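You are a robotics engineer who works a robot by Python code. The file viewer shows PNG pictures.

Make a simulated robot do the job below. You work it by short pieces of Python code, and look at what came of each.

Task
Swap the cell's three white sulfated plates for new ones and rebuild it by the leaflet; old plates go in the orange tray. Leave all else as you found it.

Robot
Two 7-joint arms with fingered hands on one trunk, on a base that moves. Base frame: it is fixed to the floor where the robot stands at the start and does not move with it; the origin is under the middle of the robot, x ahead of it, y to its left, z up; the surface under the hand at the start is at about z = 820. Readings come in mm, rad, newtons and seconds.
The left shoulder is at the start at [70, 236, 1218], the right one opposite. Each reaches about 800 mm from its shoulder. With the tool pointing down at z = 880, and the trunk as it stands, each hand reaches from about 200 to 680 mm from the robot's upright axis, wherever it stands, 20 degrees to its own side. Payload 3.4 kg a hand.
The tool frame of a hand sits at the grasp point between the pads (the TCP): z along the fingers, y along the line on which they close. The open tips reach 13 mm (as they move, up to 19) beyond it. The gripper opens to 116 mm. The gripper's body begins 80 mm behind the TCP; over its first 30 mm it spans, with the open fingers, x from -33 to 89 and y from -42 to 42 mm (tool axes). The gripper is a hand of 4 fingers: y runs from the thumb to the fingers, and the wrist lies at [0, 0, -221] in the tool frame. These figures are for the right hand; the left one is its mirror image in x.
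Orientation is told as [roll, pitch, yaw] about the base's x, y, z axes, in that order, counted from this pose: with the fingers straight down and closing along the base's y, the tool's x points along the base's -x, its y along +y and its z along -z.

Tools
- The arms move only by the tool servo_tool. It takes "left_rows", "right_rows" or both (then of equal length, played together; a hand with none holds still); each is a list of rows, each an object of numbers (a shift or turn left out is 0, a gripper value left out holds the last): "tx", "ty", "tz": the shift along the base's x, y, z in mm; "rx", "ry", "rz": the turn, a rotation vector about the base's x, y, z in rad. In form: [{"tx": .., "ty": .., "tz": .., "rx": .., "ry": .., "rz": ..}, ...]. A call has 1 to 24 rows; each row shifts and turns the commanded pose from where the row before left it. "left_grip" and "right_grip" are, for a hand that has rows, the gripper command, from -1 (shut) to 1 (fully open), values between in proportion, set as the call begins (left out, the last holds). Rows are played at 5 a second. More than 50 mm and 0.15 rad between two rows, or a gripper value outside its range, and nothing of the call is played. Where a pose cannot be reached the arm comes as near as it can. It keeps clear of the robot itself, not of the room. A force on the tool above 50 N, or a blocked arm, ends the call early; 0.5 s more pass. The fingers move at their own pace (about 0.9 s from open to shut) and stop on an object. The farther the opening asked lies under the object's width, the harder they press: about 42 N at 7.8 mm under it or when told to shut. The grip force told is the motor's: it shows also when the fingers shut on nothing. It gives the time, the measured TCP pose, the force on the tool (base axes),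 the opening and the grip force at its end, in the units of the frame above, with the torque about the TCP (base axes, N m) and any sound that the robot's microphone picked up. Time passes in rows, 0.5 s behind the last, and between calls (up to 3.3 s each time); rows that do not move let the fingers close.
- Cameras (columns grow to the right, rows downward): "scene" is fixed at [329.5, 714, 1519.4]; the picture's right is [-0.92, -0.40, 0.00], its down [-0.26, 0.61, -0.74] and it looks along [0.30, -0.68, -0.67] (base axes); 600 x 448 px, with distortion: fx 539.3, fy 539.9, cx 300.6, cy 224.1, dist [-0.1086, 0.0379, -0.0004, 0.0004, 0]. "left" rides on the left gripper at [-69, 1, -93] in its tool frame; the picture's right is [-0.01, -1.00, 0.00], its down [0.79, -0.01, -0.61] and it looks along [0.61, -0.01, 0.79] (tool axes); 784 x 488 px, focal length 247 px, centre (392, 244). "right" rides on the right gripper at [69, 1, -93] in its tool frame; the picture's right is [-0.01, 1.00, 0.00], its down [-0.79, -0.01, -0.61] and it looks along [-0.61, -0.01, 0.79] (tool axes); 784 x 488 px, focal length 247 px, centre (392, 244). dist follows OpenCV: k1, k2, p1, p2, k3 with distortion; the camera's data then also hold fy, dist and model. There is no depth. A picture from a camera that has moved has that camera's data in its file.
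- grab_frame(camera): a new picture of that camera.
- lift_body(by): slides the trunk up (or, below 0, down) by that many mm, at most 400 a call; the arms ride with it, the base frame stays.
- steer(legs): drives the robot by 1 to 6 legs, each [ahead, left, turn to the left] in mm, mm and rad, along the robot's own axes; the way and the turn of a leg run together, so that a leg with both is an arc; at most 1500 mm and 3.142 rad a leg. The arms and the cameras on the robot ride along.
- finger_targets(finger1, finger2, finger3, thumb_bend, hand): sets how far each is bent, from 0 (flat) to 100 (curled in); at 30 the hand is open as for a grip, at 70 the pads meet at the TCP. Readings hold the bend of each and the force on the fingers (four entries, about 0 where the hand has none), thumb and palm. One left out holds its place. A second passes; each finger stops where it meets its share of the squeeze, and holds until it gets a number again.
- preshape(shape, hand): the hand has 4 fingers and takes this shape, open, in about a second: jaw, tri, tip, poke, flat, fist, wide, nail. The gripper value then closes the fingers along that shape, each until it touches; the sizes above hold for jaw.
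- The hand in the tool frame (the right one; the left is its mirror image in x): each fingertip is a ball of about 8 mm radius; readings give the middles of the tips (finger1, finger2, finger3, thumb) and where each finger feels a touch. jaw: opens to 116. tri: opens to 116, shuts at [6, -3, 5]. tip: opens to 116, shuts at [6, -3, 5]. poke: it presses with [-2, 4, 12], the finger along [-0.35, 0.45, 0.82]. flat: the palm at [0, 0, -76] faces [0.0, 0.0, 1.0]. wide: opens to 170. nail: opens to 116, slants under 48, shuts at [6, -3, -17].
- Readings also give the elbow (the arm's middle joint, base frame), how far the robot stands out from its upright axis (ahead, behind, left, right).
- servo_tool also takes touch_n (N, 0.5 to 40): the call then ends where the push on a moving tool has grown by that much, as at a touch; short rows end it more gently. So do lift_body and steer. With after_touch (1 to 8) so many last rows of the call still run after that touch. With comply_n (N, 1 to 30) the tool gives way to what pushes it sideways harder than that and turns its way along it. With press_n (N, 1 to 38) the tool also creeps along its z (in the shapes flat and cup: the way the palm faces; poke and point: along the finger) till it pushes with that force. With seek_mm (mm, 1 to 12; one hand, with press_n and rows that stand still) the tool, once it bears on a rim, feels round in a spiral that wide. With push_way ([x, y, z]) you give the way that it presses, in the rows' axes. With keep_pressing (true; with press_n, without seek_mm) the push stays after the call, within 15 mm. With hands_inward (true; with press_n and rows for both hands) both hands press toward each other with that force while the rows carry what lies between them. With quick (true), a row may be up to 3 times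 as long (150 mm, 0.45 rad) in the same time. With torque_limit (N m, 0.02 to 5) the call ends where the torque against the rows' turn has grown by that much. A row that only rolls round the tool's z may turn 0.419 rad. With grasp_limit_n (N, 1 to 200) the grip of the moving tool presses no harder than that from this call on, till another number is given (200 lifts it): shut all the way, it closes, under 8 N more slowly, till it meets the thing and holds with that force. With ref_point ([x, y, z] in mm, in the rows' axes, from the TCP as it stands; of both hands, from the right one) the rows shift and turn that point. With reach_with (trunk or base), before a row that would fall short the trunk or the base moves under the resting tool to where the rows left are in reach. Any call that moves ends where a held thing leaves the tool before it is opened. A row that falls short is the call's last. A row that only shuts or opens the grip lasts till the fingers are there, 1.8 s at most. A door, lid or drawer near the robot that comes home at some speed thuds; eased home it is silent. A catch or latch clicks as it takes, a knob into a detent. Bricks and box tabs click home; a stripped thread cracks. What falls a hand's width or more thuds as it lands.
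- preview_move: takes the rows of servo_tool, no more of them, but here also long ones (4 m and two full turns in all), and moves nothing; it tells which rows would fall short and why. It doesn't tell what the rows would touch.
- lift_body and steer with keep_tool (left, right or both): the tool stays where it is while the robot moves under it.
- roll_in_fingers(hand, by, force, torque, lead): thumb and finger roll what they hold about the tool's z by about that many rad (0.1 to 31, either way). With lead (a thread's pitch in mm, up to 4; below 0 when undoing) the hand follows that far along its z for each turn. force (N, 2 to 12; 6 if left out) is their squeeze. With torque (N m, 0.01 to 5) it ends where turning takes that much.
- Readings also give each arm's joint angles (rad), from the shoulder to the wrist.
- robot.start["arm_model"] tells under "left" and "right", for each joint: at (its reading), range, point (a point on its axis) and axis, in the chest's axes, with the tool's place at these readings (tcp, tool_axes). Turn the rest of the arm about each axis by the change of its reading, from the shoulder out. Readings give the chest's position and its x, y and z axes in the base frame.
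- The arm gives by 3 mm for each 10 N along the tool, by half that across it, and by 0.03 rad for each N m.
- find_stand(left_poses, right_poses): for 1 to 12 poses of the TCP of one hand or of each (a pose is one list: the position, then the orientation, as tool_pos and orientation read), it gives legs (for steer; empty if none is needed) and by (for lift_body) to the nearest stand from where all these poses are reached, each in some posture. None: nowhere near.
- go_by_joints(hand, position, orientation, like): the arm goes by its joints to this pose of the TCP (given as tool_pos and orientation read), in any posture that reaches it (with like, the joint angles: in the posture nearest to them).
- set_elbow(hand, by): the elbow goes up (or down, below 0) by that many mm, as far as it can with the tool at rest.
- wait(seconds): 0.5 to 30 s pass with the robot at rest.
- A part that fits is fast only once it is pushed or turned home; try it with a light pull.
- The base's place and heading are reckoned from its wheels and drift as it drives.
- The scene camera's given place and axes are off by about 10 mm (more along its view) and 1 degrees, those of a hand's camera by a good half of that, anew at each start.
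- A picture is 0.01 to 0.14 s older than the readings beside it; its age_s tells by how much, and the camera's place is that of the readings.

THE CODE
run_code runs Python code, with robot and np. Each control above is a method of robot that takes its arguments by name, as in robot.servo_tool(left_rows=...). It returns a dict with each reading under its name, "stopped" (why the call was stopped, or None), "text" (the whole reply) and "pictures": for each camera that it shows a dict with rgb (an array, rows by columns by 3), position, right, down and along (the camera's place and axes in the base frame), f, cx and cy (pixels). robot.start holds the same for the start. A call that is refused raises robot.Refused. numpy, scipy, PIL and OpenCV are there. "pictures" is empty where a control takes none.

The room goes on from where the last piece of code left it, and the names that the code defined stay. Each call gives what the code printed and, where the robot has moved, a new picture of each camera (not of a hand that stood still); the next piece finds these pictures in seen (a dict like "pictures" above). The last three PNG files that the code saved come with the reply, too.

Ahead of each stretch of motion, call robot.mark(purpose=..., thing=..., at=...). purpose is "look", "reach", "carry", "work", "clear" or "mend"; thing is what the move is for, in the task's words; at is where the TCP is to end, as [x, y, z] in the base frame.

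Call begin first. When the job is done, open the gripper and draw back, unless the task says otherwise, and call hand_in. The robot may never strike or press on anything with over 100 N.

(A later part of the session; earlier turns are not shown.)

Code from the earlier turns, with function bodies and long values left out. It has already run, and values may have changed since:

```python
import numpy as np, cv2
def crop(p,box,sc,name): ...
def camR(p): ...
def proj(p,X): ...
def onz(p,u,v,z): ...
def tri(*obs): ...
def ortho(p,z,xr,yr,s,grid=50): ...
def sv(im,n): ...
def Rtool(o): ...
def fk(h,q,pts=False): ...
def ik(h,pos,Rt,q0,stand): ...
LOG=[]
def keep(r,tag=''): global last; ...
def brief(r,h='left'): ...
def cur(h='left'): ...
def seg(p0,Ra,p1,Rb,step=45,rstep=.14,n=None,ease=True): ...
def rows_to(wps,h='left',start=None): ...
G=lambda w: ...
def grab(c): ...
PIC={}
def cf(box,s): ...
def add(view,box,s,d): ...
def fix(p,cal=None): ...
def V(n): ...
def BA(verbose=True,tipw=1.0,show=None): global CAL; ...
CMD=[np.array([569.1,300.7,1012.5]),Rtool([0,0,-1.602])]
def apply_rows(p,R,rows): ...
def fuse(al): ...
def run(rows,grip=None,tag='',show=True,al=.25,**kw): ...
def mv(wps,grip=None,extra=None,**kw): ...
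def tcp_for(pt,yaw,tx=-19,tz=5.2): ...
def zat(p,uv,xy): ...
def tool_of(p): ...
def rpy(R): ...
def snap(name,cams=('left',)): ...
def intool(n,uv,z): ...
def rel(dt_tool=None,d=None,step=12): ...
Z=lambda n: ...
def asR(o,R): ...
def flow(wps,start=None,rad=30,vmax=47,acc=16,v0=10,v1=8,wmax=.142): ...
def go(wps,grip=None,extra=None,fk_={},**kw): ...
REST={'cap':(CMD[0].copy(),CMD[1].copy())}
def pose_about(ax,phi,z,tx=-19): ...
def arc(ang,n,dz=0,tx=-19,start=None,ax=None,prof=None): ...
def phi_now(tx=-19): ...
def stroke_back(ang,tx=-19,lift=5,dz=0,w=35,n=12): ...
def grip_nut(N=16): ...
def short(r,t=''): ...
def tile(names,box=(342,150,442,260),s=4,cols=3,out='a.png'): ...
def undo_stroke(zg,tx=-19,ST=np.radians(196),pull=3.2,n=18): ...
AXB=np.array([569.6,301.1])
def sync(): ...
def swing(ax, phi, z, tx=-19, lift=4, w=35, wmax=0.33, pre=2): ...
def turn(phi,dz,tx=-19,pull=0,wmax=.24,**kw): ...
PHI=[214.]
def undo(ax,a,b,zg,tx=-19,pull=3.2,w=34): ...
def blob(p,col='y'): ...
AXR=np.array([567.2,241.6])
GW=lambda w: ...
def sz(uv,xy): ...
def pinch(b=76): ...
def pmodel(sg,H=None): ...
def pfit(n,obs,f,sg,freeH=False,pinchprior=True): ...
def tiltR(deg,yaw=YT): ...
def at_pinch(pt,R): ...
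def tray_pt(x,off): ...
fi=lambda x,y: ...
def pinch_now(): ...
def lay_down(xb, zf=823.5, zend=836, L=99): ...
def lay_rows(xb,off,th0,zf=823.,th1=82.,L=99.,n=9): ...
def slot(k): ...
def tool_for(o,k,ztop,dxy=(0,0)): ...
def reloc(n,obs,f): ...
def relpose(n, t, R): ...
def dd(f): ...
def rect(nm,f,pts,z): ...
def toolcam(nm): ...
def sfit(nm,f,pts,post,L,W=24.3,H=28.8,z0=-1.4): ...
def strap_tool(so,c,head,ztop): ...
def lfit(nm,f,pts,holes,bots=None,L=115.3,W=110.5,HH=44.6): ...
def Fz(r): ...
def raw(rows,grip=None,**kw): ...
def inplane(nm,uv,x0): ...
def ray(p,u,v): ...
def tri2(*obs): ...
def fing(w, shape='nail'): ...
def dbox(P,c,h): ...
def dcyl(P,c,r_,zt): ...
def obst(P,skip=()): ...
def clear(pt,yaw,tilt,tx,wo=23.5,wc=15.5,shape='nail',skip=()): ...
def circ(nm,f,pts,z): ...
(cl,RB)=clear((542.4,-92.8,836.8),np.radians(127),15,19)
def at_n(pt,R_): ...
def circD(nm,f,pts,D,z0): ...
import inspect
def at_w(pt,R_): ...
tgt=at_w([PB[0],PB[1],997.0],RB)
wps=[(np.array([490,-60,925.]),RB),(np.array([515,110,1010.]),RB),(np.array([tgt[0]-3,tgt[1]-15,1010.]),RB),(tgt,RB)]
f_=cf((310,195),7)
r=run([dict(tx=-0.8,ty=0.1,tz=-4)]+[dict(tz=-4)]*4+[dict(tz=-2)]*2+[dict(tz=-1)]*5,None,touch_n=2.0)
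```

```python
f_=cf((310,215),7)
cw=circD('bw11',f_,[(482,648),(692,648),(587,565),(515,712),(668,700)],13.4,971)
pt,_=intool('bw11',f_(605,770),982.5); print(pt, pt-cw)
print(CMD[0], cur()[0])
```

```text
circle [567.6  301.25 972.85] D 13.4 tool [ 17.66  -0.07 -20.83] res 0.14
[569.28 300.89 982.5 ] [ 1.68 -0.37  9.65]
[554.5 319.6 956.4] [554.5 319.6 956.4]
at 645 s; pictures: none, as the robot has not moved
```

```python
r=run([dict(tx=0.95,ty=0.25,tz=0.2)]+Z(1),None)
robot.mark(purpose="clear", thing="black washer", at=[555.5,320,957])
r=run(Z(3),G(33))
snap('bw12')
crop(PIC['bw12'],(300,235,470,415),6,'a.png')
```

```text
stop: None | pos [555.2, 319.9, 957.1] ori [0.007, -0.265, 2.213] F [-2.0, 0.2, 0.6] T [0.0, -0.02, 0.02] w 5.2 gf 7.6
   > left joints allow a turn about the tool's z of: [0.698, -5.061]
      meas-cmd [-0.2  0.   0.5] [ 0.  0. -0.] | tips [[-19.1, 6.0, -19.3], [19.1, 17.9, -18.3], [18.4, -17.3, -18.1], [-18.6, -5.1, -19.1]] ff [0.1, 6.5, 6.8, 0.0, 0.0, 0.1]
stop: None | pos [556.2, 320.1, 957.1] ori [0.007, -0.263, 2.213] F [0.3, 0.3, 3.0] T [-0.07, -0.07, -0.02] w 32.6 gf 0.1
   > left joints allow a turn about the tool's z of: [0.698, -5.061]
      meas-cmd [0.8 0.2 0.5] [-0.  0. -0.] | tips [[-18.8, 24.2, -17.0], [19.7, 25.4, -17.7], [19.1, -26.1, -18.5], [-18.0, -23.7, -16.8]] ff [0.1, 1.0, 2.0, 0.1, 0.1, 0.0]
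at 647 s; pictures: scene, left, a.png
```

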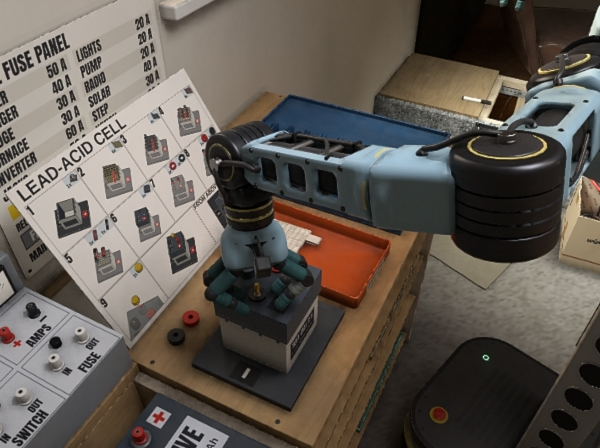

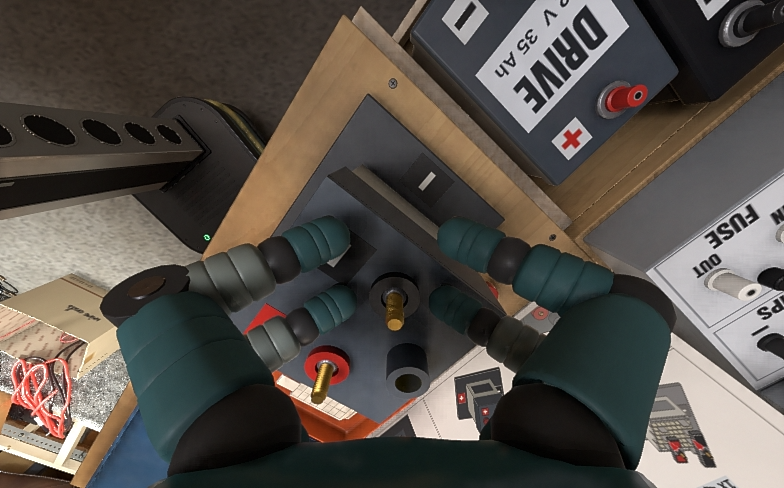

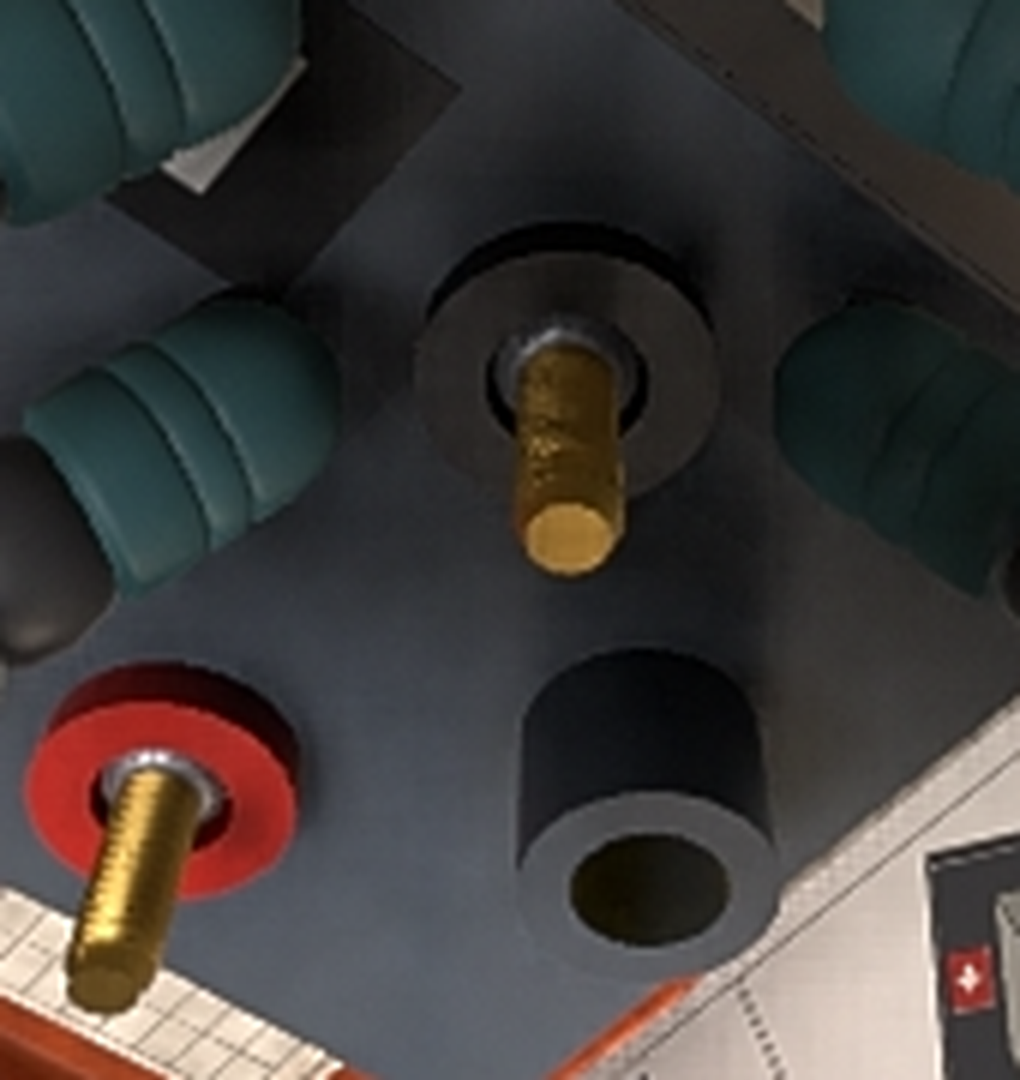

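```python
import dis
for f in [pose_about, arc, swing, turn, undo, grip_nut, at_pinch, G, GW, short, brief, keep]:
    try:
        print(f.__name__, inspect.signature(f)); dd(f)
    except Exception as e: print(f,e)
for ph in (16,90,215):
    print(ph, pose_about(AXB,np.radians(ph),980,-19), )
print(AXB,AXR,PHI,REST)
f_=cf((300,235),6)
print(circD('bw12',f_,[(415,375),(720,375),(567,250),(480,475),(660,475)],25.1,964.6))
print(intool('bw12',f_(570,540),982.5))
print(circD('bw12',f_,[(25,790),(298,795),(160,700),(220,888),(60,870)],25.1,964.6))
print(intool('bw12',f_(103,980),982.5))
print(circ('bw12',f_,[(570,888),(730,888),(650,833),(650,945)],975.5))
```

```text
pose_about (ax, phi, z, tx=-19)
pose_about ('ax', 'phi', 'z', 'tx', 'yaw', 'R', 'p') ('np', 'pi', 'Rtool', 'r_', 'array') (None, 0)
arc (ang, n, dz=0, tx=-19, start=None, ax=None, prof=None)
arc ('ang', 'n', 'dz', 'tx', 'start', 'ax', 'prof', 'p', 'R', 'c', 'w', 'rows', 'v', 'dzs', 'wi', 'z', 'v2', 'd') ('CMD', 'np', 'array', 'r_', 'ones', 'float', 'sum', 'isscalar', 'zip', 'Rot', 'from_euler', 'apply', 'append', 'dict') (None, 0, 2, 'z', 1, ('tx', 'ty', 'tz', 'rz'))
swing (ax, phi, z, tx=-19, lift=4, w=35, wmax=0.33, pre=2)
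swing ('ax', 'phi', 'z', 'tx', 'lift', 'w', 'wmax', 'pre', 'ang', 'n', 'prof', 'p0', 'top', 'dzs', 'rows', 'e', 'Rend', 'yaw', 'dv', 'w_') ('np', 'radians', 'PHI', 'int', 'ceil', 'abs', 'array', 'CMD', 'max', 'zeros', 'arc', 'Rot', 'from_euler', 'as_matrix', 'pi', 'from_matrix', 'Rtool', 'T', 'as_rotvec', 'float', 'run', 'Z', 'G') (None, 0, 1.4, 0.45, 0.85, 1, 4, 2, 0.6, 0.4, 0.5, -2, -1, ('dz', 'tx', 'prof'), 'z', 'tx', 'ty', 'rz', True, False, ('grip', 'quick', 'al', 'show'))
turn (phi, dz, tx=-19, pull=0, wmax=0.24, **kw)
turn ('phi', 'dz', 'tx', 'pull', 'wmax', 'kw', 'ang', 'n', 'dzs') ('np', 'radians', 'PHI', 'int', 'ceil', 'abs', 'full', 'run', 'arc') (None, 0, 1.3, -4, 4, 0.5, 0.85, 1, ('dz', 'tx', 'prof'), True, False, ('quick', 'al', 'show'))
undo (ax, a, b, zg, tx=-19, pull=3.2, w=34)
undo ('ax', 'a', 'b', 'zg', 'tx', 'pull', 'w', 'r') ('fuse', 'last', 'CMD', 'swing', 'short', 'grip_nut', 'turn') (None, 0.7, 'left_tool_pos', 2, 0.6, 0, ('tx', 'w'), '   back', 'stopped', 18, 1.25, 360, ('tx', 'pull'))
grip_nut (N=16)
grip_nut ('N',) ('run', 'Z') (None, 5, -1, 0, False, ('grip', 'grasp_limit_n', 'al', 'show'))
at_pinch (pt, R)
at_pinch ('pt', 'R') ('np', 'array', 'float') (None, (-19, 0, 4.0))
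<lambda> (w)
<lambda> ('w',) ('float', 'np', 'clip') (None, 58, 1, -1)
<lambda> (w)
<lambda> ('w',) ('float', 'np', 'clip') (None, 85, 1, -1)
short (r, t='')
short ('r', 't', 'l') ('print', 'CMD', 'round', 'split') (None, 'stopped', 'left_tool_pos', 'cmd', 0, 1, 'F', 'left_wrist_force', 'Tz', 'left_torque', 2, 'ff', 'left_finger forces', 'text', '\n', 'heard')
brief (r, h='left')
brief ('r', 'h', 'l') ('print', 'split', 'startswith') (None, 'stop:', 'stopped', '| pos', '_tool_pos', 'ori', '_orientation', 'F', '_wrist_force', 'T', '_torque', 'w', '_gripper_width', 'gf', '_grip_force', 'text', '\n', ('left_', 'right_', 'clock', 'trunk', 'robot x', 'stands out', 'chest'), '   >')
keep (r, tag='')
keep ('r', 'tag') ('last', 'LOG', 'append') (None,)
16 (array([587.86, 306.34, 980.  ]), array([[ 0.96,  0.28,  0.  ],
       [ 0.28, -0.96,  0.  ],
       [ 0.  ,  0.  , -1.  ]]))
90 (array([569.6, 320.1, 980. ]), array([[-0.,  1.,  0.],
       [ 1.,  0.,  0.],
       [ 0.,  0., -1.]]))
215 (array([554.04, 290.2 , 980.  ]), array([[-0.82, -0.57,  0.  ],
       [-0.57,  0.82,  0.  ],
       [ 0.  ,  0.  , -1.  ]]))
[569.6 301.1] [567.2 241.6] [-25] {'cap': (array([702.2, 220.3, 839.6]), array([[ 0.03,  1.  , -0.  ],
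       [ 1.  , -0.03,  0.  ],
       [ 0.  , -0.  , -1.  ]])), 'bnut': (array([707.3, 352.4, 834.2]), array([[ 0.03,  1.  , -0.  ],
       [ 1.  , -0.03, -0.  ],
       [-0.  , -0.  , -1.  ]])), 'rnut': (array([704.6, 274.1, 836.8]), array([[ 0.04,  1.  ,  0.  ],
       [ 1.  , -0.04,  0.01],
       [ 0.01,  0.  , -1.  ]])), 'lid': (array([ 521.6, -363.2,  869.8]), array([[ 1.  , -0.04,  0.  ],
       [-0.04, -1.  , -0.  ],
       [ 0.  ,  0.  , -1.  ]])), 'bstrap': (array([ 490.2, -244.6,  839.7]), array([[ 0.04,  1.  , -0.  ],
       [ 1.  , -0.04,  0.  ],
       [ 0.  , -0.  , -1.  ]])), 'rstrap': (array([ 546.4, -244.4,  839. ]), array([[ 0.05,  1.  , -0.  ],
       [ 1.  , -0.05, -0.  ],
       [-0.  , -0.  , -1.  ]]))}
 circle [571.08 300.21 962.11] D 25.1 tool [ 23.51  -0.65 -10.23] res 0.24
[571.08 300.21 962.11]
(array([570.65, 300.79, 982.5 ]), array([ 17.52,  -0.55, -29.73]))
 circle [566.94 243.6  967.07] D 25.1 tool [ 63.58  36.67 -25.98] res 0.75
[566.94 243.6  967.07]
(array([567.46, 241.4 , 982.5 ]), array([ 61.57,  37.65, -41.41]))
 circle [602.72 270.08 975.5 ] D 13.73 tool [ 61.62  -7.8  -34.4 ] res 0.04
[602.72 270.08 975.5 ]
at 647 s; pictures: none, as the robot has not moved
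```

```python
print(len(LOG), list(PIC.keys()))
e=LOG[0]; print(type(e), len(e))
for i,e in enumerate(LOG[:110]):
    r_=e[1] if isinstance(e,(tuple,list)) and isinstance(e[1],dict) else (e if isinstance(e,dict) else e[0])
    try:
        print(i, r_['clock'], r_['left_shape'], r_['left_tool_pos'], round(np.degrees(r_['left_orientation'][2])), 'F',r_['left_wrist_force'], 'Tz',r_['left_torque'][2], 'w',r_['left_gripper_width'], r_['left_finger forces'][:5], (r_['stopped'] or '')[:40])
    except Exception as ex:
        print(i, ex); break
```

```text
-0.7, 1.1, -4.0] Tz 0.0 w 14.5 [16.1, 0.0, 0.0, 0.1, 15.1] 
36 102.8 tip [585.2, 306.4, 984.8] -162 F [-0.1, 0.3, 0.2] Tz 0.0 w 33.6 [0.0, 0.0, 0.0, 0.0, 0.0] 
37 104.9 tip [585.5, 305.5, 982.8] -162 F [-1.0, -0.3, -0.1] Tz -0.06 w 16.9 [11.3, 0.0, 0.0, 0.0, 11.7] 
38 109.3 tip [553.0, 289.8, 985.5] 34 F [0.1, 0.9, -2.9] Tz 0.0 w 16.7 [15.2, 0.0, 0.1, 0.1, 14.1] 
39 113.3 tip [586.7, 306.5, 985.7] -164 F [0.0, -0.2, -0.9] Tz -0.02 w 33.8 [0.1, 0.0, 0.0, 0.0, 0.1] 
40 115.4 tip [586.6, 306.8, 985.2] -164 F [0.0, 1.1, -0.1] Tz 0.02 w 13.2 [16.4, 0.0, 0.0, 0.0, 16.9] 
41 119.2 tip [553.0, 289.1, 986.8] 35 F [0.8, 0.6, -0.2] Tz -0.02 w 13.4 [17.4, 0.0, 0.0, 0.1, 17.9] 
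42 120.5 tip [554.0, 288.6, 1004.2] 35 F [0.2, 0.2, 0.3] Tz -0.01 w 13.4 [17.6, 0.1, 0.1, 0.0, 17.7] 
43 125.1 tip [706.5, 352.8, 847.0] -92 F [0.4, 0.1, -0.1] Tz 0.0 w 13.4 [17.3, 0.1, 0.0, 0.1, 17.2] 
44 127.0 tip [707.3, 352.4, 834.2] -92 F [0.4, 0.4, 1.5] Tz 0.0 w 13.2 [17.6, 0.1, 0.0, 0.0, 17.9] stopped in row 7 (left hand): the force 
45 129.8 tip [707.4, 353.0, 885.3] -92 F [-0.1, -0.5, 0.7] Tz 0.01 w 36.5 [0.0, 0.0, 0.1, 0.1, 0.0] 
46 134.1 tip [552.8, 253.7, 997.4] 140 F [-0.2, -0.7, 0.7] Tz 0.03 w 36.6 [0.0, 0.0, 0.1, 0.1, 0.0] 
47 135.4 tip [555.2, 251.9, 978.3] 140 F [-0.1, -0.5, 0.0] Tz -0.02 w 32.8 [0.0, 0.0, 0.0, 0.0, 0.0] 
48 141.6 tip [553.9, 252.4, 978.5] 140 F [0.4, 0.7, -1.1] Tz 0.01 w 7.7 [0.0, 19.2, 19.6, 0.0, 0.1] 
49 148.3 tip [586.0, 231.8, 976.8] -26 F [-2.6, 3.0, 1.6] Tz -0.09 w 7.4 [0.1, 20.7, 19.5, 0.0, 0.0] 
50 156.3 tip [553.4, 254.0, 981.7] 138 F [0.5, -0.4, -0.1] Tz 0.0 w 33.7 [0.0, 0.0, 0.0, 0.1, 0.1] 
51 162.3 tip [553.3, 254.4, 981.3] 138 F [-0.5, 0.6, -0.8] Tz 0.05 w 7.5 [0.0, 15.6, 16.0, 0.1, 0.0] 
52 166.5 tip [586.3, 232.6, 980.3] -25 F [1.4, 0.0, -0.1] Tz -0.08 w 7.5 [0.0, 15.7, 15.7, 0.0, 0.0] 
53 171.5 tip [551.6, 254.2, 981.7] 138 F [-0.2, 0.0, 0.3] Tz 0.0 w 33.6 [0.0, 0.0, 0.1, 0.1, 0.0] 
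54 177.5 tip [551.9, 255.0, 981.2] 138 F [0.3, 1.3, -1.8] Tz 0.02 w 8.3 [0.1, 14.9, 15.0, 0.0, 0.1] 
55 181.7 tip [586.4, 232.3, 983.7] -25 F [5.7, -1.7, 1.9] Tz -0.07 w 8.2 [0.1, 17.8, 15.8, 0.1, 0.0] 
56 187.9 tip [553.2, 255.1, 980.2] 138 F [-1.3, 0.6, -0.1] Tz 0.01 w 33.3 [0.0, 0.1, 0.0, 0.0, 0.0] 
57 193.9 tip [553.4, 254.6, 980.1] 138 F [-0.5, 0.0, -0.4] Tz -0.01 w 5.7 [0.0, 15.1, 15.2, 0.0, 0.0] 
58 197.7 tip [584.6, 233.7, 980.6] -25 F [3.5, 0.6, 2.1] Tz -0.09 w 5.6 [0.1, 17.8, 15.1, 0.0, 0.0] 
59 202.6 tip [552.8, 254.5, 981.8] 138 F [0.1, 0.3, -1.5] Tz 0.03 w 32.7 [0.0, 0.0, 0.1, 0.1, 0.0] 
60 204.9 tip [551.7, 253.9, 981.2] 138 F [-0.4, 0.2, -0.7] Tz -0.01 w 3.5 [0.0, 15.2, 14.8, 0.0, 0.1] 
61 208.6 tip [583.6, 233.6, 981.1] -25 F [3.8, 1.5, 2.0] Tz -0.13 w 3.7 [0.0, 18.3, 15.1, 0.1, 0.0] 
62 213.4 tip [552.3, 254.4, 982.6] 138 F [0.8, -0.5, 0.1] Tz -0.02 w 32.9 [0.1, 0.0, 0.1, 0.0, 0.1] 
63 215.8 tip [552.3, 254.5, 982.2] 138 F [-0.2, 0.3, -1.6] Tz 0.04 w 4.5 [0.0, 14.9, 15.2, 0.0, 0.0] 
64 219.5 tip [584.2, 234.2, 983.3] -25 F [1.7, -1.2, -0.3] Tz -0.02 w 4.4 [0.0, 14.4, 15.1, 0.1, 0.1] 
65 223.6 tip [553.7, 254.5, 981.9] 138 F [-0.3, -0.2, 0.1] Tz -0.01 w 33.6 [0.0, 0.0, 0.0, 0.1, 0.0] 
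66 226.5 tip [553.8, 254.1, 982.0] 138 F [-0.5, -0.3, -0.1] Tz -0.02 w 4.3 [0.0, 15.1, 14.8, 0.0, 0.0] 
67 230.2 tip [585.1, 232.8, 984.4] -25 F [-0.6, 1.5, -4.2] Tz -0.03 w 4.4 [0.1, 14.9, 14.7, 0.1, 0.0] 
68 235.1 tip [552.9, 254.1, 986.7] 138 F [-0.9, 0.4, -0.1] Tz 0.0 w 34.2 [0.0, 0.0, 0.1, 0.0, 0.1] 
69 238.1 tip [553.0, 254.4, 986.4] 138 F [-0.1, -0.3, -1.3] Tz 0.05 w 4.1 [0.1, 14.7, 15.2, 0.1, 0.1] 
70 241.7 tip [583.4, 233.8, 989.0] -25 F [-0.3, -0.2, -0.5] Tz -0.02 w 4.1 [0.0, 15.3, 15.3, 0.0, 0.0] 
71 243.0 tip [584.6, 233.6, 1006.9] -25 F [-0.7, -0.4, -0.1] Tz 0.03 w 4.1 [0.0, 15.4, 15.4, 0.0, 0.0] 
72 246.4 tip [704.0, 257.5, 851.8] -92 F [-0.1, 1.4, 11.9] Tz -0.01 w 4.9 [0.1, 15.3, 15.3, 0.0, 0.0] 
73 247.6 tip [705.7, 258.0, 852.3] -92 F [0.7, -0.3, 4.0] Tz 0.01 w 4.8 [0.0, 15.3, 15.3, 0.0, 0.0] stopped in row 2 (left hand): the force 
74 251.1 tip [704.6, 274.1, 836.8] -92 F [-0.2, 0.7, -0.2] Tz -0.04 w 4.7 [0.0, 16.3, 16.2, 0.0, 0.1] stopped in row 14 (left hand): the force
75 253.5 tip [704.1, 272.7, 885.8] -92 F [-0.2, -0.8, -0.1] Tz -0.01 w 37.0 [0.0, 0.0, 0.0, 0.0, 0.0] 
76 255.8 tip [568.5, 320.9, 1030.3] -92 F [-1.1, -0.9, 0.6] Tz 0.02 w 37.0 [0.2, 0.0, 0.0, 0.1, 0.0] 
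77 256.7 nail [568.1, 321.1, 1030.3] -92 F [-0.6, 0.3, 0.6] Tz -0.01 w 115.6 [0.0, 0.0, 0.0, 0.0, 0.0] 
78 257.7 nail [570.4, 320.2, 998.8] -92 F [-1.0, 0.1, 0.4] Tz -0.01 w 56.3 [0.0, 0.0, 0.1, 0.0, 0.0] 
79 261.4 nail [570.3, 318.1, 952.5] -92 F [-0.1, 0.0, -0.2] Tz -0.01 w 36.0 [0.1, 0.0, 0.0, 0.0, 0.0] stopped in row 12 (left hand): the force
80 262.2 nail [570.0, 318.3, 952.1] -92 F [0.6, 0.1, 3.3] Tz -0.01 w 35.2 [1.5, 0.1, 0.0, 0.0, 2.0] 
81 264.5 nail [570.4, 317.1, 951.4] -92 F [1.3, -0.8, 3.9] Tz -0.01 w 10.9 [4.1, 0.0, 0.0, 0.0, 3.1] 
82 265.5 nail [571.4, 318.6, 957.4] -92 F [-0.6, -0.4, -0.6] Tz 0.01 w 10.1 [2.8, 0.1, 0.0, 0.0, 2.9] 
83 267.1 nail [570.2, 318.3, 984.4] -92 F [-1.2, -0.7, -0.5] Tz 0.03 w 10.1 [2.7, 0.0, 0.1, 0.1, 2.8] 
84 270.9 nail [516.0, -95.1, 904.8] 178 F [-0.1, -0.5, -0.2] Tz -0.02 w 0.0 [0.1, 0.0, 0.1, 0.0, 0.1] stopped in row 17 (left hand): the held 
85 274.7 nail [565.6, 225.2, 994.8] -92 F [0.3, 0.6, 0.5] Tz 0.06 w 35.5 [0.0, 0.0, 0.0, 0.0, 0.0] 
86 277.9 nail [567.8, 221.7, 952.8] -92 F [-0.4, 0.2, 0.1] Tz 0.0 w 34.9 [0.0, 0.1, 0.0, 0.0, 0.0] stopped in row 11 (left hand): the force
87 278.5 nail [568.2, 221.3, 952.3] -92 F [0.5, 1.0, 2.5] Tz 0.01 w 34.8 [0.1, 2.6, 0.0, 0.0, 0.0] 
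88 281.8 nail [566.0, 220.6, 952.3] -92 F [0.4, -0.4, 3.6] Tz -0.03 w 3.0 [0.0, 3.8, 3.3, 0.1, 0.0] 
89 283.6 nail [567.8, 220.4, 980.3] -92 F [0.6, -0.5, -0.3] Tz 0.0 w 2.7 [0.0, 2.3, 2.3, 0.1, 0.0] 
90 285.4 nail [606.9, 249.5, 974.7] -76 F [-0.2, -0.5, -0.1] Tz -0.01 w 2.7 [0.1, 2.4, 2.4, 0.0, 0.1] 
91 287.4 nail [607.8, 249.7, 967.5] -76 F [-0.1, 0.5, -0.1] Tz 0.02 w 2.7 [0.0, 2.7, 2.3, 0.0, 0.1] stopped in row 7 (left hand): the force 
92 289.9 nail [607.9, 249.9, 962.6] -76 F [0.6, 0.5, 0.2] Tz -0.01 w 31.8 [0.0, 0.0, 0.1, 0.0, 0.0] 
93 290.8 nail [607.6, 251.6, 959.0] -76 F [0.7, -0.1, -0.7] Tz 0.02 w 31.8 [0.1, 0.0, 0.1, 0.0, 0.0] 
94 297.2 nail [607.6, 251.6, 958.9] -76 F [0.1, 0.0, -0.3] Tz 0.0 w 5.4 [0.0, 5.4, 5.2, 0.0, 0.0] 
95 298.5 nail [608.1, 252.5, 975.4] -76 F [-0.3, 0.4, 0.0] Tz -0.01 w 5.4 [0.0, 5.2, 5.2, 0.1, 0.1] 
96 303.1 nail [491.7, -168.8, 842.0] -102 F [0.2, -0.9, 0.1] Tz -0.01 w 4.9 [0.0, 4.1, 4.2, 0.0, 0.0] 
97 305.8 nail [491.0, -169.8, 816.7] -102 F [0.9, 0.7, 1.2] Tz -0.02 w 5.3 [0.0, 5.3, 5.2, 0.0, 0.0] stopped in row 11 (left hand): the force
98 308.6 nail [494.4, -141.1, 960.6] -102 F [-0.1, -0.4, -0.4] Tz 0.02 w 33.3 [0.0, 0.0, 0.1, 0.0, 0.1] 
99 312.1 nail [567.6, 272.0, 1029.8] 178 F [-0.6, -0.4, -1.6] Tz 0.0 w 33.3 [0.0, 0.0, 0.1, 0.0, 0.0] 
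100 313.0 wide [568.0, 269.9, 1030.5] 178 F [-0.2, 0.2, 0.3] Tz 0.01 w 169.6 [0.1, 0.1, 0.0, 0.0, 0.0] 
101 314.4 wide [567.7, 270.7, 989.6] 178 F [0.7, -1.0, -0.6] Tz 0.02 w 130.0 [0.0, 0.0, 0.0, 0.0, 0.1] 
102 316.4 wide [567.7, 271.1, 953.5] 178 F [-0.1, -0.3, -0.2] Tz 0.0 w 127.1 [0.0, 0.0, 0.0, 0.0, 0.0] 
103 318.5 wide [566.8, 273.0, 955.8] 178 F [0.2, 2.3, 4.3] Tz -0.05 w 112.3 [24.4, 24.2, 23.6, 0.1, 27.0] 
104 320.2 wide [568.2, 272.5, 963.8] 178 F [0.0, -0.7, -1.2] Tz 0.0 w 112.3 [24.8, 24.4, 24.4, 0.0, 25.5] 
105 323.4 wide [567.8, 272.2, 1030.4] 178 F [0.0, -0.4, -2.1] Tz 0.01 w 112.3 [24.6, 24.2, 23.9, 0.1, 25.4] 
106 328.8 wide [521.8, -360.9, 888.4] 178 F [0.5, -1.2, -2.1] Tz -0.05 w 112.3 [22.5, 22.0, 21.7, 0.1, 23.5] 
107 330.7 wide [521.6, -363.2, 869.8] 178 F [-0.2, -0.3, -0.2] Tz -0.02 w 112.3 [22.3, 22.5, 22.2, 0.0, 23.4] stopped in row 6 (left hand): the force 
108 333.4 wide [521.3, -363.6, 924.8] 178 F [-0.1, 0.1, 0.4] Tz 0.0 w 127.2 [0.1, 0.0, 0.0, 0.0, 0.0] 
109 338.3 wide [568.7, 303.8, 1004.9] 178 F [0.8, 0.2, -0.5] Tz 0.0 w 36.8 [0.0, 0.1, 0.0, 0.0, 0.0]
at 647 s; pictures: none, as the robot has not moved
```

```python
print(list(PIC.keys()))
for i,e in enumerate(LOG[:37]):
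    r_=e[1] if isinstance(e,(tuple,list)) and isinstance(e[1],dict) else (e if isinstance(e,dict) else e[0])
    print(i, r_['clock'], r_['left_shape'], r_['left_tool_pos'], round(np.degrees(r_['left_orientation'][2])), 'F',r_['left_wrist_force'], 'Tz',r_['left_torque'][2], 'w',r_['left_gripper_width'], r_['left_finger forces'][:5], (r_['stopped'] or '')[:40])
for i in (41,42,44,70,71,74):
    e=LOG[i]; r_=e[1] if isinstance(e[1],dict) else e[0]
    print(i,r_['left_fingertips'])
```

```text
['drive', 'drive_right', 'drive_scene', 'c1', 'c1_scene', 'c2', 'c2_scene', 'c3', 'c3_scene', 'capg', 'cap1', 'cap1_scene', 'cap2', 'cap2_scene', 'cap3', 'cap3_scene', 'cap4', 'n1', 'n1_scene', 'n2', 'n3', 'n4', 'n4_scene', 'n5', 'n6', 'n6_scene', 'n7', 'n7_scene', 'n8', 'n9', 'n10', 'u0', 'u1', 'u2', 'u3', 'u4', 'u5', 'bn1', 'bn2', 'bn2_scene', 'bn3', 'bn4', 'r1', 'r1_scene', 'r2', 'r3', 'r3_scene', 'v2', 'v3', 'v4', 'v5', 'v6', 'v7', 'v8', 'rn1', 'rn2', 'rn3', 'rn3_scene', 'rn4', 'rn4_scene', 'rn5', 'w1', 'w1_scene', 'w2', 'w2_scene', 'w3', 'w4', 'w4_scene', 'w5', 'w6', 'w6_scene', 'w7', 'w7_scene', 'w8', 'w9', 'w10', 'w11', 'w12', 'w13', 'w14', 'w15', 'w16', 'w16_scene', 'w17', 'w18', 'l1', 'l1_scene', 'l2', 'l3', 'l3_scene', 'l4', 'l4_scene', 'l5', 'l5_scene', 'l6', 'l6_scene', 'l7', 's1', 's1_scene', 's2', 's3', 's3_scene', 's4', 's5', 's5_scene', 's6', 's7', 's8', 's8_scene', 's9', 's10', 's11', 's11_scene', 's12', 's13', 'p1', 'p1_scene', 'p2', 'p2b', 'p3', 'p4', 'p5', 'p5_scene', 'p6', 'p6_scene', 'p7', 'p7_scene', 'p8', 'p8_scene', 'p9', 'p9_scene', 'g1', 'g1_scene', 'g2', 'g3', 'g4', 'g4_scene', 'g4r', 'h0', 'h0_scene', 'h1', 'h1_scene', 'h2', 'h2_scene', 'w6g', 'w6u', 'w6u_scene', 'w6t', 'w6t_scene', 'w6l', 'w6l_scene', 'b1', 'b1_scene', 'b1d', 'b1g', 'b1u', 'b1s', 'b1s_scene',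 'b1t', 'b1t_scene', 'b1tr', 'b1v', 'b1w', 'b1w_scene', 'w2r', 'w2g', 'w2t', 'w2t_scene', 'w2l', 'w2l_scene', 'b2', 'b2_scene', 'b2d', 'b2g', 'b2u', 'b2s', 'b2s_scene', 'b2sr', 'b2t', 'b2tr', 'b2w', 'b2w_scene', 'c1r', 's1d', 's1g', 's1s', 's1s_scene', 's1sr', 's1w', 's1w_scene', 's1wr', 'c5', 't1', 't1_scene', 't1g', 't1s', 't1s_scene', 't1sr', 't1w', 't1w_scene', 'c6', 'L1', 'L1_scene', 'c6r', 'L1g', 'L2', 'L2_scene', 'L2r', 'L3', 'L3_scene', 'L3r', 'L4', 'L4_scene', 'L4r', 'L5', 'L5_scene', 'L6', 'L6_scene', 'L7', 'L8', 'L9', 'L10', 'L11', 'L11_scene', 'rw1', 'rw1_scene', 'L11r', 'rw2', 'rw3', 'rw4', 'rw5', 'rw5_scene', 'rw6', 'rw7', 'rw8', 'rw8_scene', 'bw1', 'bw1_scene', 'bw2', 'bw3', 'bw4', 'bw5', 'bw6', 'bw7', 'bw8', 'bw9', 'bw10', 'bw11', 'bw12']
0 0.0 jaw [395.8, 305.4, 1197.4] 0 F [0.5, -0.2, -0.9] Tz 0.01 w 116.0 [0.0, 0.0, 0.0, 0.0, 0.0] 
1 2.4 jaw [575.2, 24.6, 1198.0] -20 F [-0.6, -0.2, 0.1] Tz -0.01 w 116.0 [0.0, 0.0, 0.0, 0.1, 0.1] 
2 3.3 tip [575.3, 24.1, 1198.0] -20 F [1.1, 0.1, -0.2] Tz 0.0 w 116.0 [0.0, 0.0, 0.0, 0.0, 0.0] 
3 6.5 tip [566.2, 289.3, 1074.3] -92 F [0.5, 0.3, 0.3] Tz 0.03 w 51.6 [0.0, 0.1, 0.0, 0.0, 0.0] 
4 8.0 tip [569.2, 301.3, 1012.4] -92 F [0.1, -0.2, -0.6] Tz 0.0 w 24.4 [0.1, 0.0, 0.0, 0.0, 0.1] 
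5 11.0 tip [619.7, 268.8, 1017.4] 178 F [0.0, 0.5, 0.6] Tz -0.04 w 37.8 [0.0, 0.0, 0.0, 0.0, 0.0] 
6 12.6 tip [620.1, 267.4, 989.3] 178 F [0.4, 0.0, 0.4] Tz -0.01 w 37.8 [0.1, 0.1, 0.0, 0.0, 0.0] 
7 14.1 tip [620.1, 267.8, 989.5] 178 F [-0.3, 0.1, 0.2] Tz 0.0 w 15.1 [0.1, 0.0, 0.0, 0.0, 0.2] 
8 15.8 tip [621.7, 268.9, 998.8] 178 F [-0.9, 0.2, 0.0] Tz 0.0 w 13.5 [23.0, 0.0, 0.1, 0.0, 23.0] 
9 19.0 tip [701.9, 220.2, 879.2] -92 F [-0.1, -0.5, -0.3] Tz -0.03 w 13.4 [22.1, 0.0, 0.0, 0.0, 22.2] 
10 22.7 tip [702.2, 220.3, 839.6] -92 F [0.6, -0.3, 0.2] Tz 0.01 w 13.5 [23.6, 0.1, 0.0, 0.1, 23.8] stopped in row 15 (left hand): the force
11 25.1 tip [702.7, 220.6, 889.0] -92 F [-0.3, -0.1, -0.9] Tz 0.0 w 33.0 [0.0, 0.0, 0.0, 0.0, 0.0] 
12 27.3 tip [570.5, 302.4, 1001.5] -92 F [0.3, 0.0, 0.0] Tz 0.0 w 20.6 [0.0, 0.1, 0.1, 0.0, 0.0] 
13 28.7 tip [569.7, 300.8, 979.4] -92 F [-0.6, 0.5, 1.1] Tz 0.03 w 20.5 [1.0, 0.0, 0.1, 0.0, 0.0] 
14 30.2 tip [569.8, 300.9, 979.2] -92 F [0.2, 0.2, 0.0] Tz -0.01 w 0.0 [0.0, 0.0, 0.0, 0.0, 0.1] 
15 33.0 tip [569.6, 301.4, 998.9] -92 F [0.0, -0.2, -0.1] Tz 0.03 w 13.9 [0.1, 0.1, 0.1, 0.1, 0.0] 
16 35.5 tip [588.0, 307.9, 997.5] -162 F [-0.1, 1.1, -0.8] Tz -0.06 w 34.3 [0.0, 0.0, 0.0, 0.1, 0.0] 
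17 36.9 tip [588.5, 307.0, 979.2] -162 F [-0.8, 0.4, 0.7] Tz 0.0 w 34.3 [0.0, 0.0, 0.1, 0.0, 0.0] 
18 39.0 tip [588.4, 307.1, 978.7] -162 F [0.0, -0.6, 0.5] Tz 0.02 w 15.3 [19.6, 0.0, 0.1, 0.0, 19.3] 
19 41.2 tip [583.9, 314.0, 978.6] -137 F [0.3, 0.0, -0.1] Tz -0.18 w 15.3 [22.0, 0.0, 0.0, 0.1, 20.6] 
20 46.1 tip [554.2, 290.3, 978.3] 34 F [-0.3, 2.5, 0.8] Tz -0.02 w 15.4 [21.5, 0.0, 0.0, 0.0, 20.2] 
21 50.2 tip [588.8, 307.3, 978.4] -162 F [0.6, 0.2, -0.3] Tz -0.02 w 34.8 [0.0, 0.1, 0.0, 0.0, 0.0] 
22 52.3 tip [588.9, 307.4, 978.2] -162 F [-0.6, -0.1, -0.3] Tz 0.0 w 15.0 [4.5, 0.1, 0.1, 0.0, 4.7] 
23 57.9 tip [554.8, 290.2, 979.6] 34 F [0.8, -0.2, -2.1] Tz 0.0 w 14.4 [13.8, 0.1, 0.0, 0.0, 13.7] 
24 61.9 tip [589.0, 307.1, 977.9] -162 F [-0.1, 0.5, -0.5] Tz 0.05 w 36.3 [0.1, 0.1, 0.0, 0.0, 0.0] 
25 63.9 tip [589.3, 306.6, 977.9] -162 F [0.7, -1.0, 0.4] Tz 0.0 w 16.8 [9.1, 0.0, 0.1, 0.0, 8.9] 
26 68.1 tip [553.9, 291.2, 979.0] 34 F [-0.6, 0.4, -3.0] Tz -0.03 w 16.0 [15.6, 0.1, 0.1, 0.0, 14.8] 
27 72.0 tip [587.7, 306.4, 978.2] -162 F [-0.4, 0.7, 0.0] Tz 0.0 w 34.8 [0.1, 0.1, 0.0, 0.0, 0.0] 
28 74.1 tip [585.9, 307.5, 977.8] -162 F [0.1, 0.6, 0.4] Tz -0.04 w 15.2 [15.9, 0.1, 0.1, 0.0, 16.2] 
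29 78.2 tip [553.9, 289.2, 980.2] 34 F [0.0, -0.3, -2.1] Tz -0.06 w 15.2 [15.6, 0.1, 0.1, 0.0, 15.8] 
30 82.3 tip [586.7, 306.4, 977.8] -162 F [-0.7, -0.3, -0.8] Tz -0.02 w 35.3 [0.1, 0.0, 0.0, 0.1, 0.0] 
31 84.3 tip [587.0, 306.2, 977.3] -162 F [-0.1, -0.6, 0.9] Tz 0.05 w 16.2 [16.8, 0.0, 0.0, 0.1, 16.6] 
32 88.4 tip [554.4, 290.7, 979.7] 34 F [-0.4, -0.2, -4.0] Tz -0.04 w 16.1 [16.0, 0.1, 0.0, 0.1, 15.7] 
33 92.4 tip [586.4, 306.6, 984.4] -162 F [0.4, -0.3, -0.5] Tz -0.01 w 35.7 [0.0, 0.0, 0.1, 0.0, 0.0] 
34 94.5 tip [586.4, 306.8, 984.1] -161 F [0.2, -0.2, 0.2] Tz 0.04 w 14.6 [10.8, 0.0, 0.1, 0.0, 10.9] 
35 98.8 tip [554.9, 289.8, 985.5] 34 F [-0.7, 1.1, -4.0] Tz 0.0 w 14.5 [16.1, 0.0, 0.0, 0.1, 15.1] 
36 102.8 tip [585.2, 306.4, 984.8] -162 F [-0.1, 0.3, 0.2] Tz 0.0 w 33.6 [0.0, 0.0, 0.0, 0.0, 0.0] 
41 [[-18.9, 18.2, 5.0], [19.3, 3.7, 3.7], [18.7, -6.2, 3.9], [-18.9, -17.4, 4.3]]
42 [[-18.9, 18.2, 5.0], [19.3, 3.7, 3.7], [18.7, -6.2, 3.9], [-18.9, -17.4, 4.3]]
44 [[-19.4, 18.0, 4.2], [19.3, 3.7, 3.7], [18.7, -6.2, 3.9], [-18.4, -16.9, 3.6]]
70 [[-18.6, 7.5, 4.6], [18.9, 18.8, 3.9], [19.0, -17.1, 4.4], [-19.3, -2.7, 3.5]]
71 [[-18.6, 7.5, 4.6], [18.9, 18.8, 3.9], [19.0, -17.1, 4.4], [-19.3, -2.7, 3.5]]
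74 [[-19.6, 8.0, 4.6], [18.9, 18.8, 3.9], [19.3, -16.9, 3.8], [-18.6, -2.9, 3.1]]
at 647 s; pictures: none, as the robot has not moved
```

```python
tile(['n1','n7','u5','bn1','bn3','bn4'],(310,130,480,290),3,3,'a.png')
tile(['r1','r3','v8','rn1','rn4','rn5'],(310,170,480,330),3,3,'b.png')
```

```text
at 647 s; pictures: a.png, b.png
```

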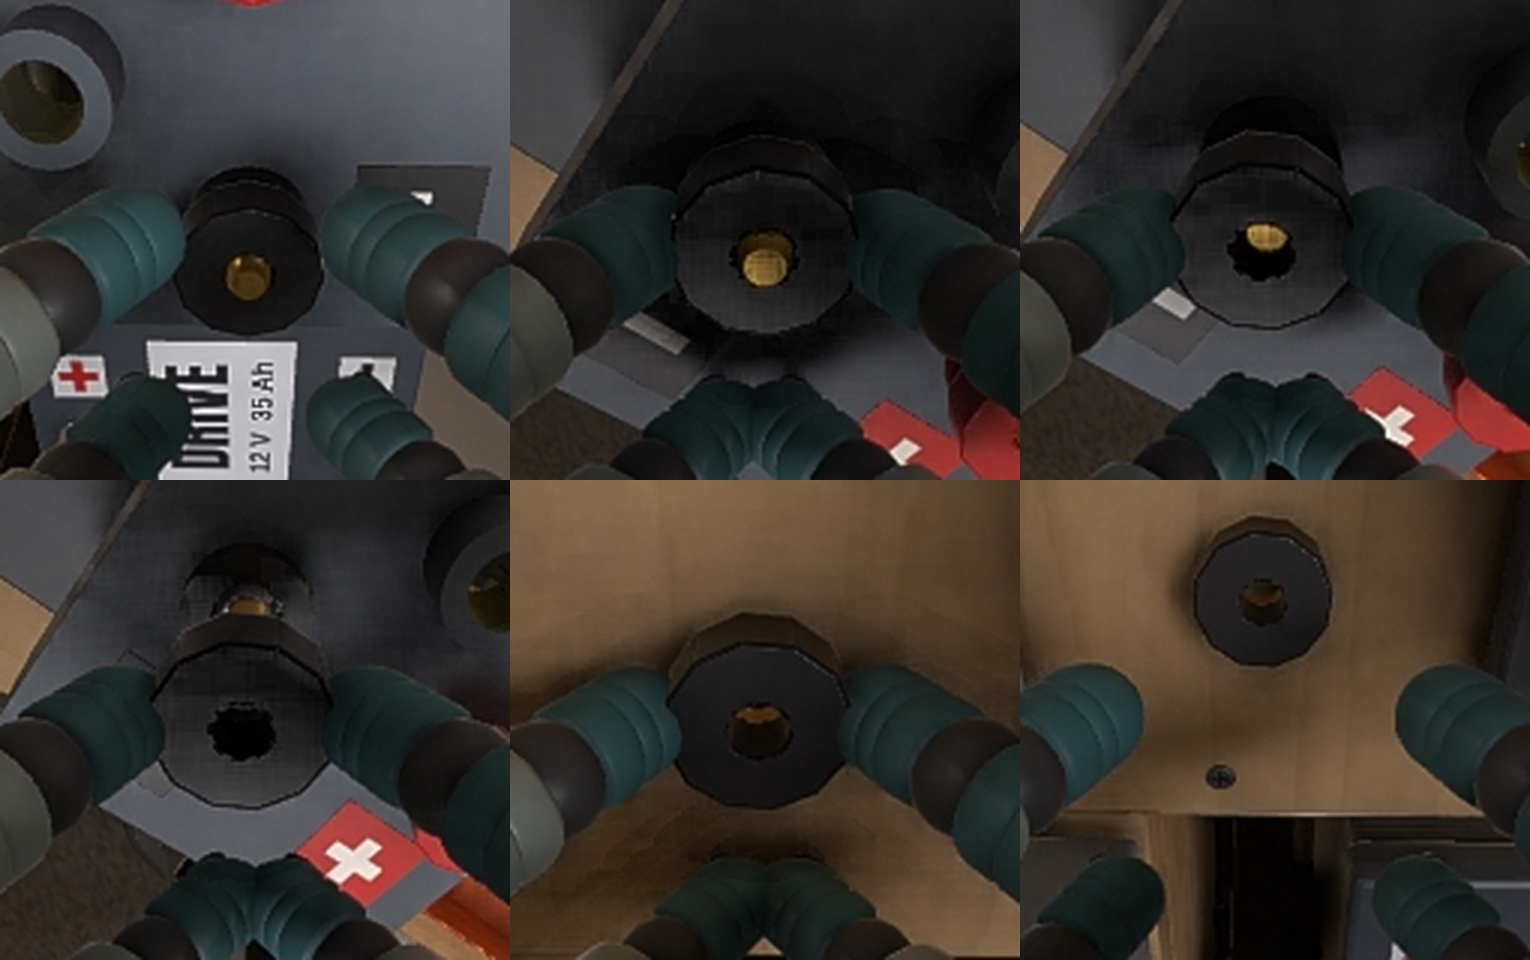

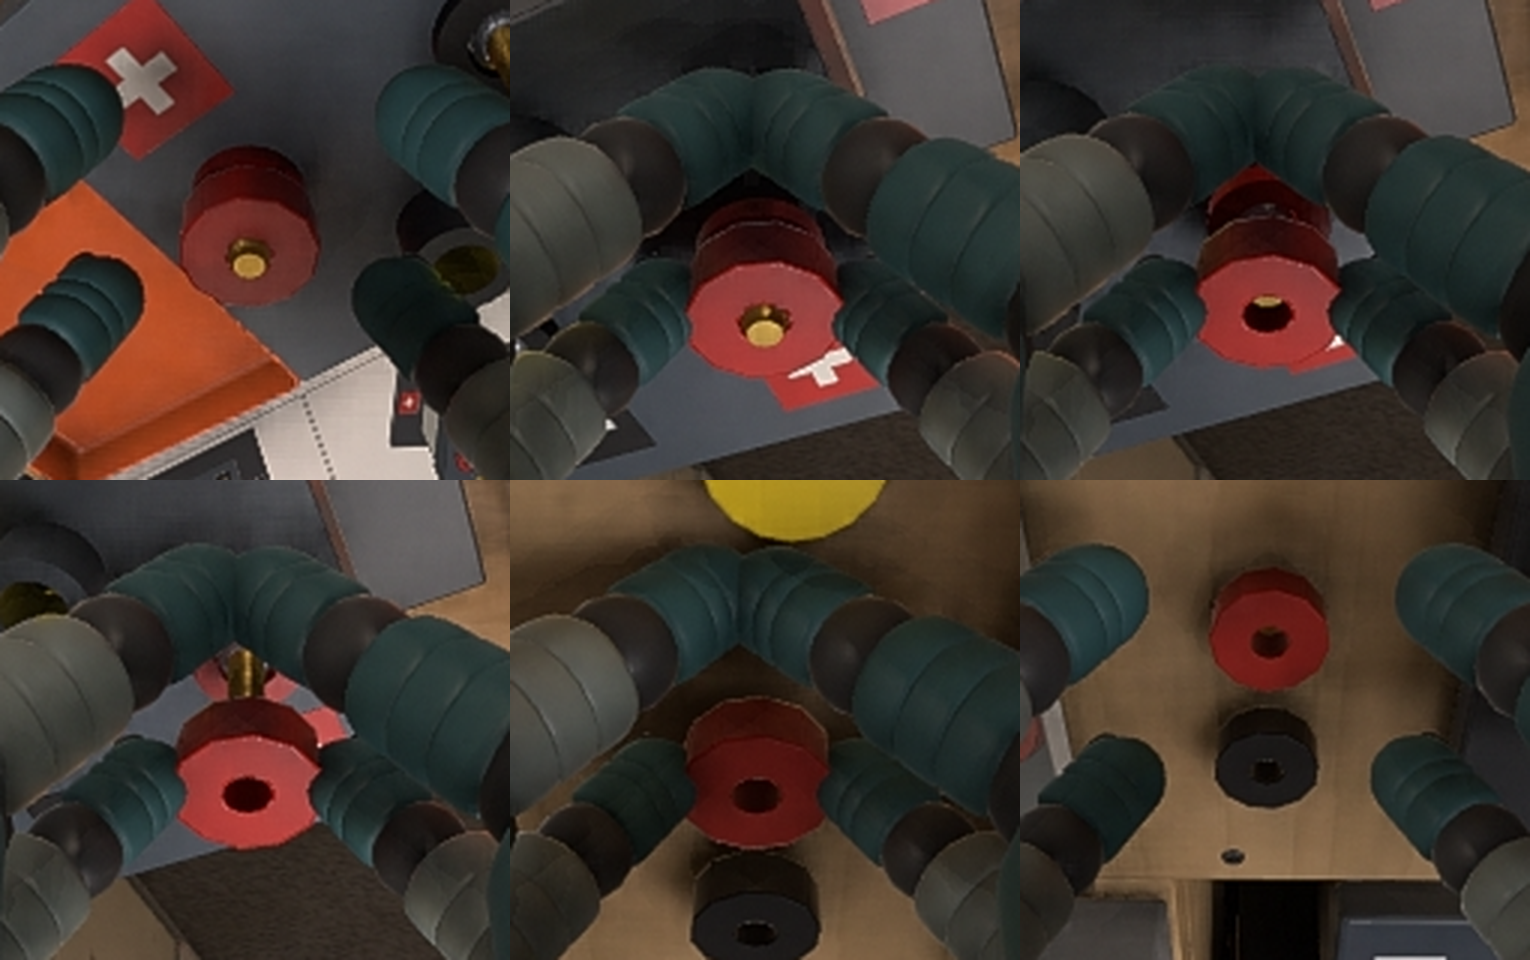

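```python
def RY(deg): return Rtool([0,0,np.radians(deg)])
print(RY(268), REST['bnut'][1])
p0=CMD[0].copy()
wps=[(p0+np.array([0,0,34.]),RB),(np.array([590,328,1020.]),tiltR(6,np.radians(172))),(np.array([632,340,1022.]),RY(215))]
rows=flow(wps,rad=20,vmax=40,acc=14)
print(len(rows)); print(robot.preview_move(left_rows=rows)['text'][:300])
print(tiltR(15,np.radians(127)), RB)
```

```text
[[ 0.03  1.    0.  ]
 [ 1.   -0.03  0.  ]
 [ 0.    0.   -1.  ]] [[ 0.03  1.   -0.  ]
 [ 1.   -0.03 -0.  ]
 [-0.   -0.   -1.  ]]
36
Traceback (most recent call last):
  File "code183", line 7, in <module>
    print(len(rows)); print(robot.preview_move(left_rows=rows)['text'][:300])
                            ~~~~~~~~~~~~~~~~~~^^^^^^^^^^^^^^^^
Refused: the rows must be a list of 1 to 24 entries
at 647 s; pictures: none, as the robot has not moved
```

```python
def RY(deg,tilt=0): return Rtool([0,-np.radians(tilt),np.radians(deg)])
print(np.abs(RY(127,15)-RB).max())
wps=[(p0+np.array([0,0,34.]),RB),(np.array([590,328,1020.]),RY(168,7)),(np.array([632,340,1022.]),RY(210))]
rows=flow(wps,rad=20,vmax=40,acc=14)
print(len(rows)); print(robot.preview_move(left_rows=rows)['text'][:300])
for r_ in rows: print({k:round(float(v),2) for k,v in r_.items()})
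```

```text
2.7755575615628914e-17
12
every row is in reach
left fingertips at the last pose, as now bent (base frame): [[628.0, 310.0, 1040.0], [661.0, 328.0, 1040.0], [636.0, 371.0, 1041.0], [603.0, 351.0, 1040.0]]
{'tx': 0.0, 'ty': 0.0, 'tz': 16.91, 'rx': 0.0, 'ry': -0.0, 'rz': 0.0}
{'tx': 4.76, 'ty': 1.12, 'tz': 18.57, 'rx': -0.0, 'ry': -0.01, 'rz': 0.06}
{'tx': 4.94, 'ty': 1.16, 'tz': 6.5, 'rx': -0.01, 'ry': -0.02, 'rz': 0.14}
{'tx': 6.45, 'ty': 1.52, 'tz': 5.77, 'rx': -0.01, 'ry': -0.02, 'rz': 0.14}
{'tx': 6.71, 'ty': 1.59, 'tz': 5.52, 'rx': -0.01, 'ry': -0.02, 'rz': 0.14}
{'tx': 7.08, 'ty': 1.76, 'tz': 4.49, 'rx': -0.01, 'ry': -0.02, 'rz': 0.14}
{'tx': 7.37, 'ty': 1.92, 'tz': 3.27, 'rx': -0.01, 'ry': -0.02, 'rz': 0.14}
{'tx': 7.38, 'ty': 2.0, 'tz': 2.06, 'rx': 0.0, 'ry': -0.02, 'rz': 0.14}
{'tx': 7.75, 'ty': 2.17, 'tz': 1.04, 'rx': 0.0, 'ry': -0.02, 'rz': 0.14}
{'tx': 7.98, 'ty': 2.28, 'tz': 0.39, 'rx': 0.0, 'ry': -0.02, 'rz': 0.14}
{'tx': 7.98, 'ty': 2.28, 'tz': 0.38, 'rx': 0.0, 'ry': -0.02, 'rz': 0.14}
{'tx': 7.97, 'ty': 2.28, 'tz': 0.38, 'rx': 0.0, 'ry': -0.02, 'rz': 0.14}
at 647 s; pictures: scene
```

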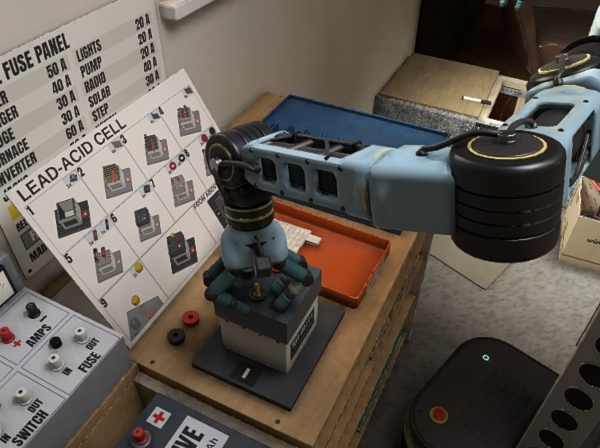

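```python
robot.mark(purpose="reach", thing="black nut", at=[707.3,352.4,834.5])
r=go(wps,None,fk_=dict(rad=20,vmax=40,acc=14))
if not r['stopped']:
    r=robot.preshape(shape='tip',hand='left'); keep(r,'pre')
    R270=RY(268)
    wps=[(np.array([700,352,975.]),RY(258)),(np.array([706,352.4,930.]),R270),(np.array([707.3,352.4,864.]),R270)]
    r=go(wps,G(38),fk_=dict(rad=25,vmax=30,acc=8,v0=10,v1=5))
    snap('N1')
    crop(PIC['N1'],(300,110,490,290),6,'a.png')
```

```text
stop: None | pos [631.4, 339.9, 1021.9] ori [0.0, -0.003, -2.611] F [-0.1, 0.4, 0.5] T [0.02, -0.03, 0.02] w 32.9 gf 0.1
   > left joints allow a turn about the tool's z of: [1.92, -3.84]
      meas-cmd [-0.6 -0.1 -0.1] [-0.    0.    0.01] | tips [[-18.8, 24.2, -17.0], [19.1, 24.8, -15.9], [18.9, -24.6, -16.9], [-18.0, -23.7, -16.8]] ff [0.0, 0.0, 0.0, 0.1, 0.0, 0.0]
stop: None | pos [707.8, 352.7, 864.8] ori [-0.005, 0.002, -1.606] F [-0.3, -1.0, -0.3] T [-0.01, 0.01, -0.02] w 37.4 gf 0.1
   > left joints allow a turn about the tool's z of: [2.793, -3.142]
      meas-cmd [0.5 0.3 0.8] [ 0.    0.01 -0.  ] | tips [[-19.1, 27.1, 4.7], [18.3, 27.7, 4.8], [18.6, -27.2, 5.2], [-18.7, -27.1, 5.0]] ff [0.1, 0.0, 0.0, 0.1, 0.0, 0.0]
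at 654 s; pictures: scene, left, a.png
```

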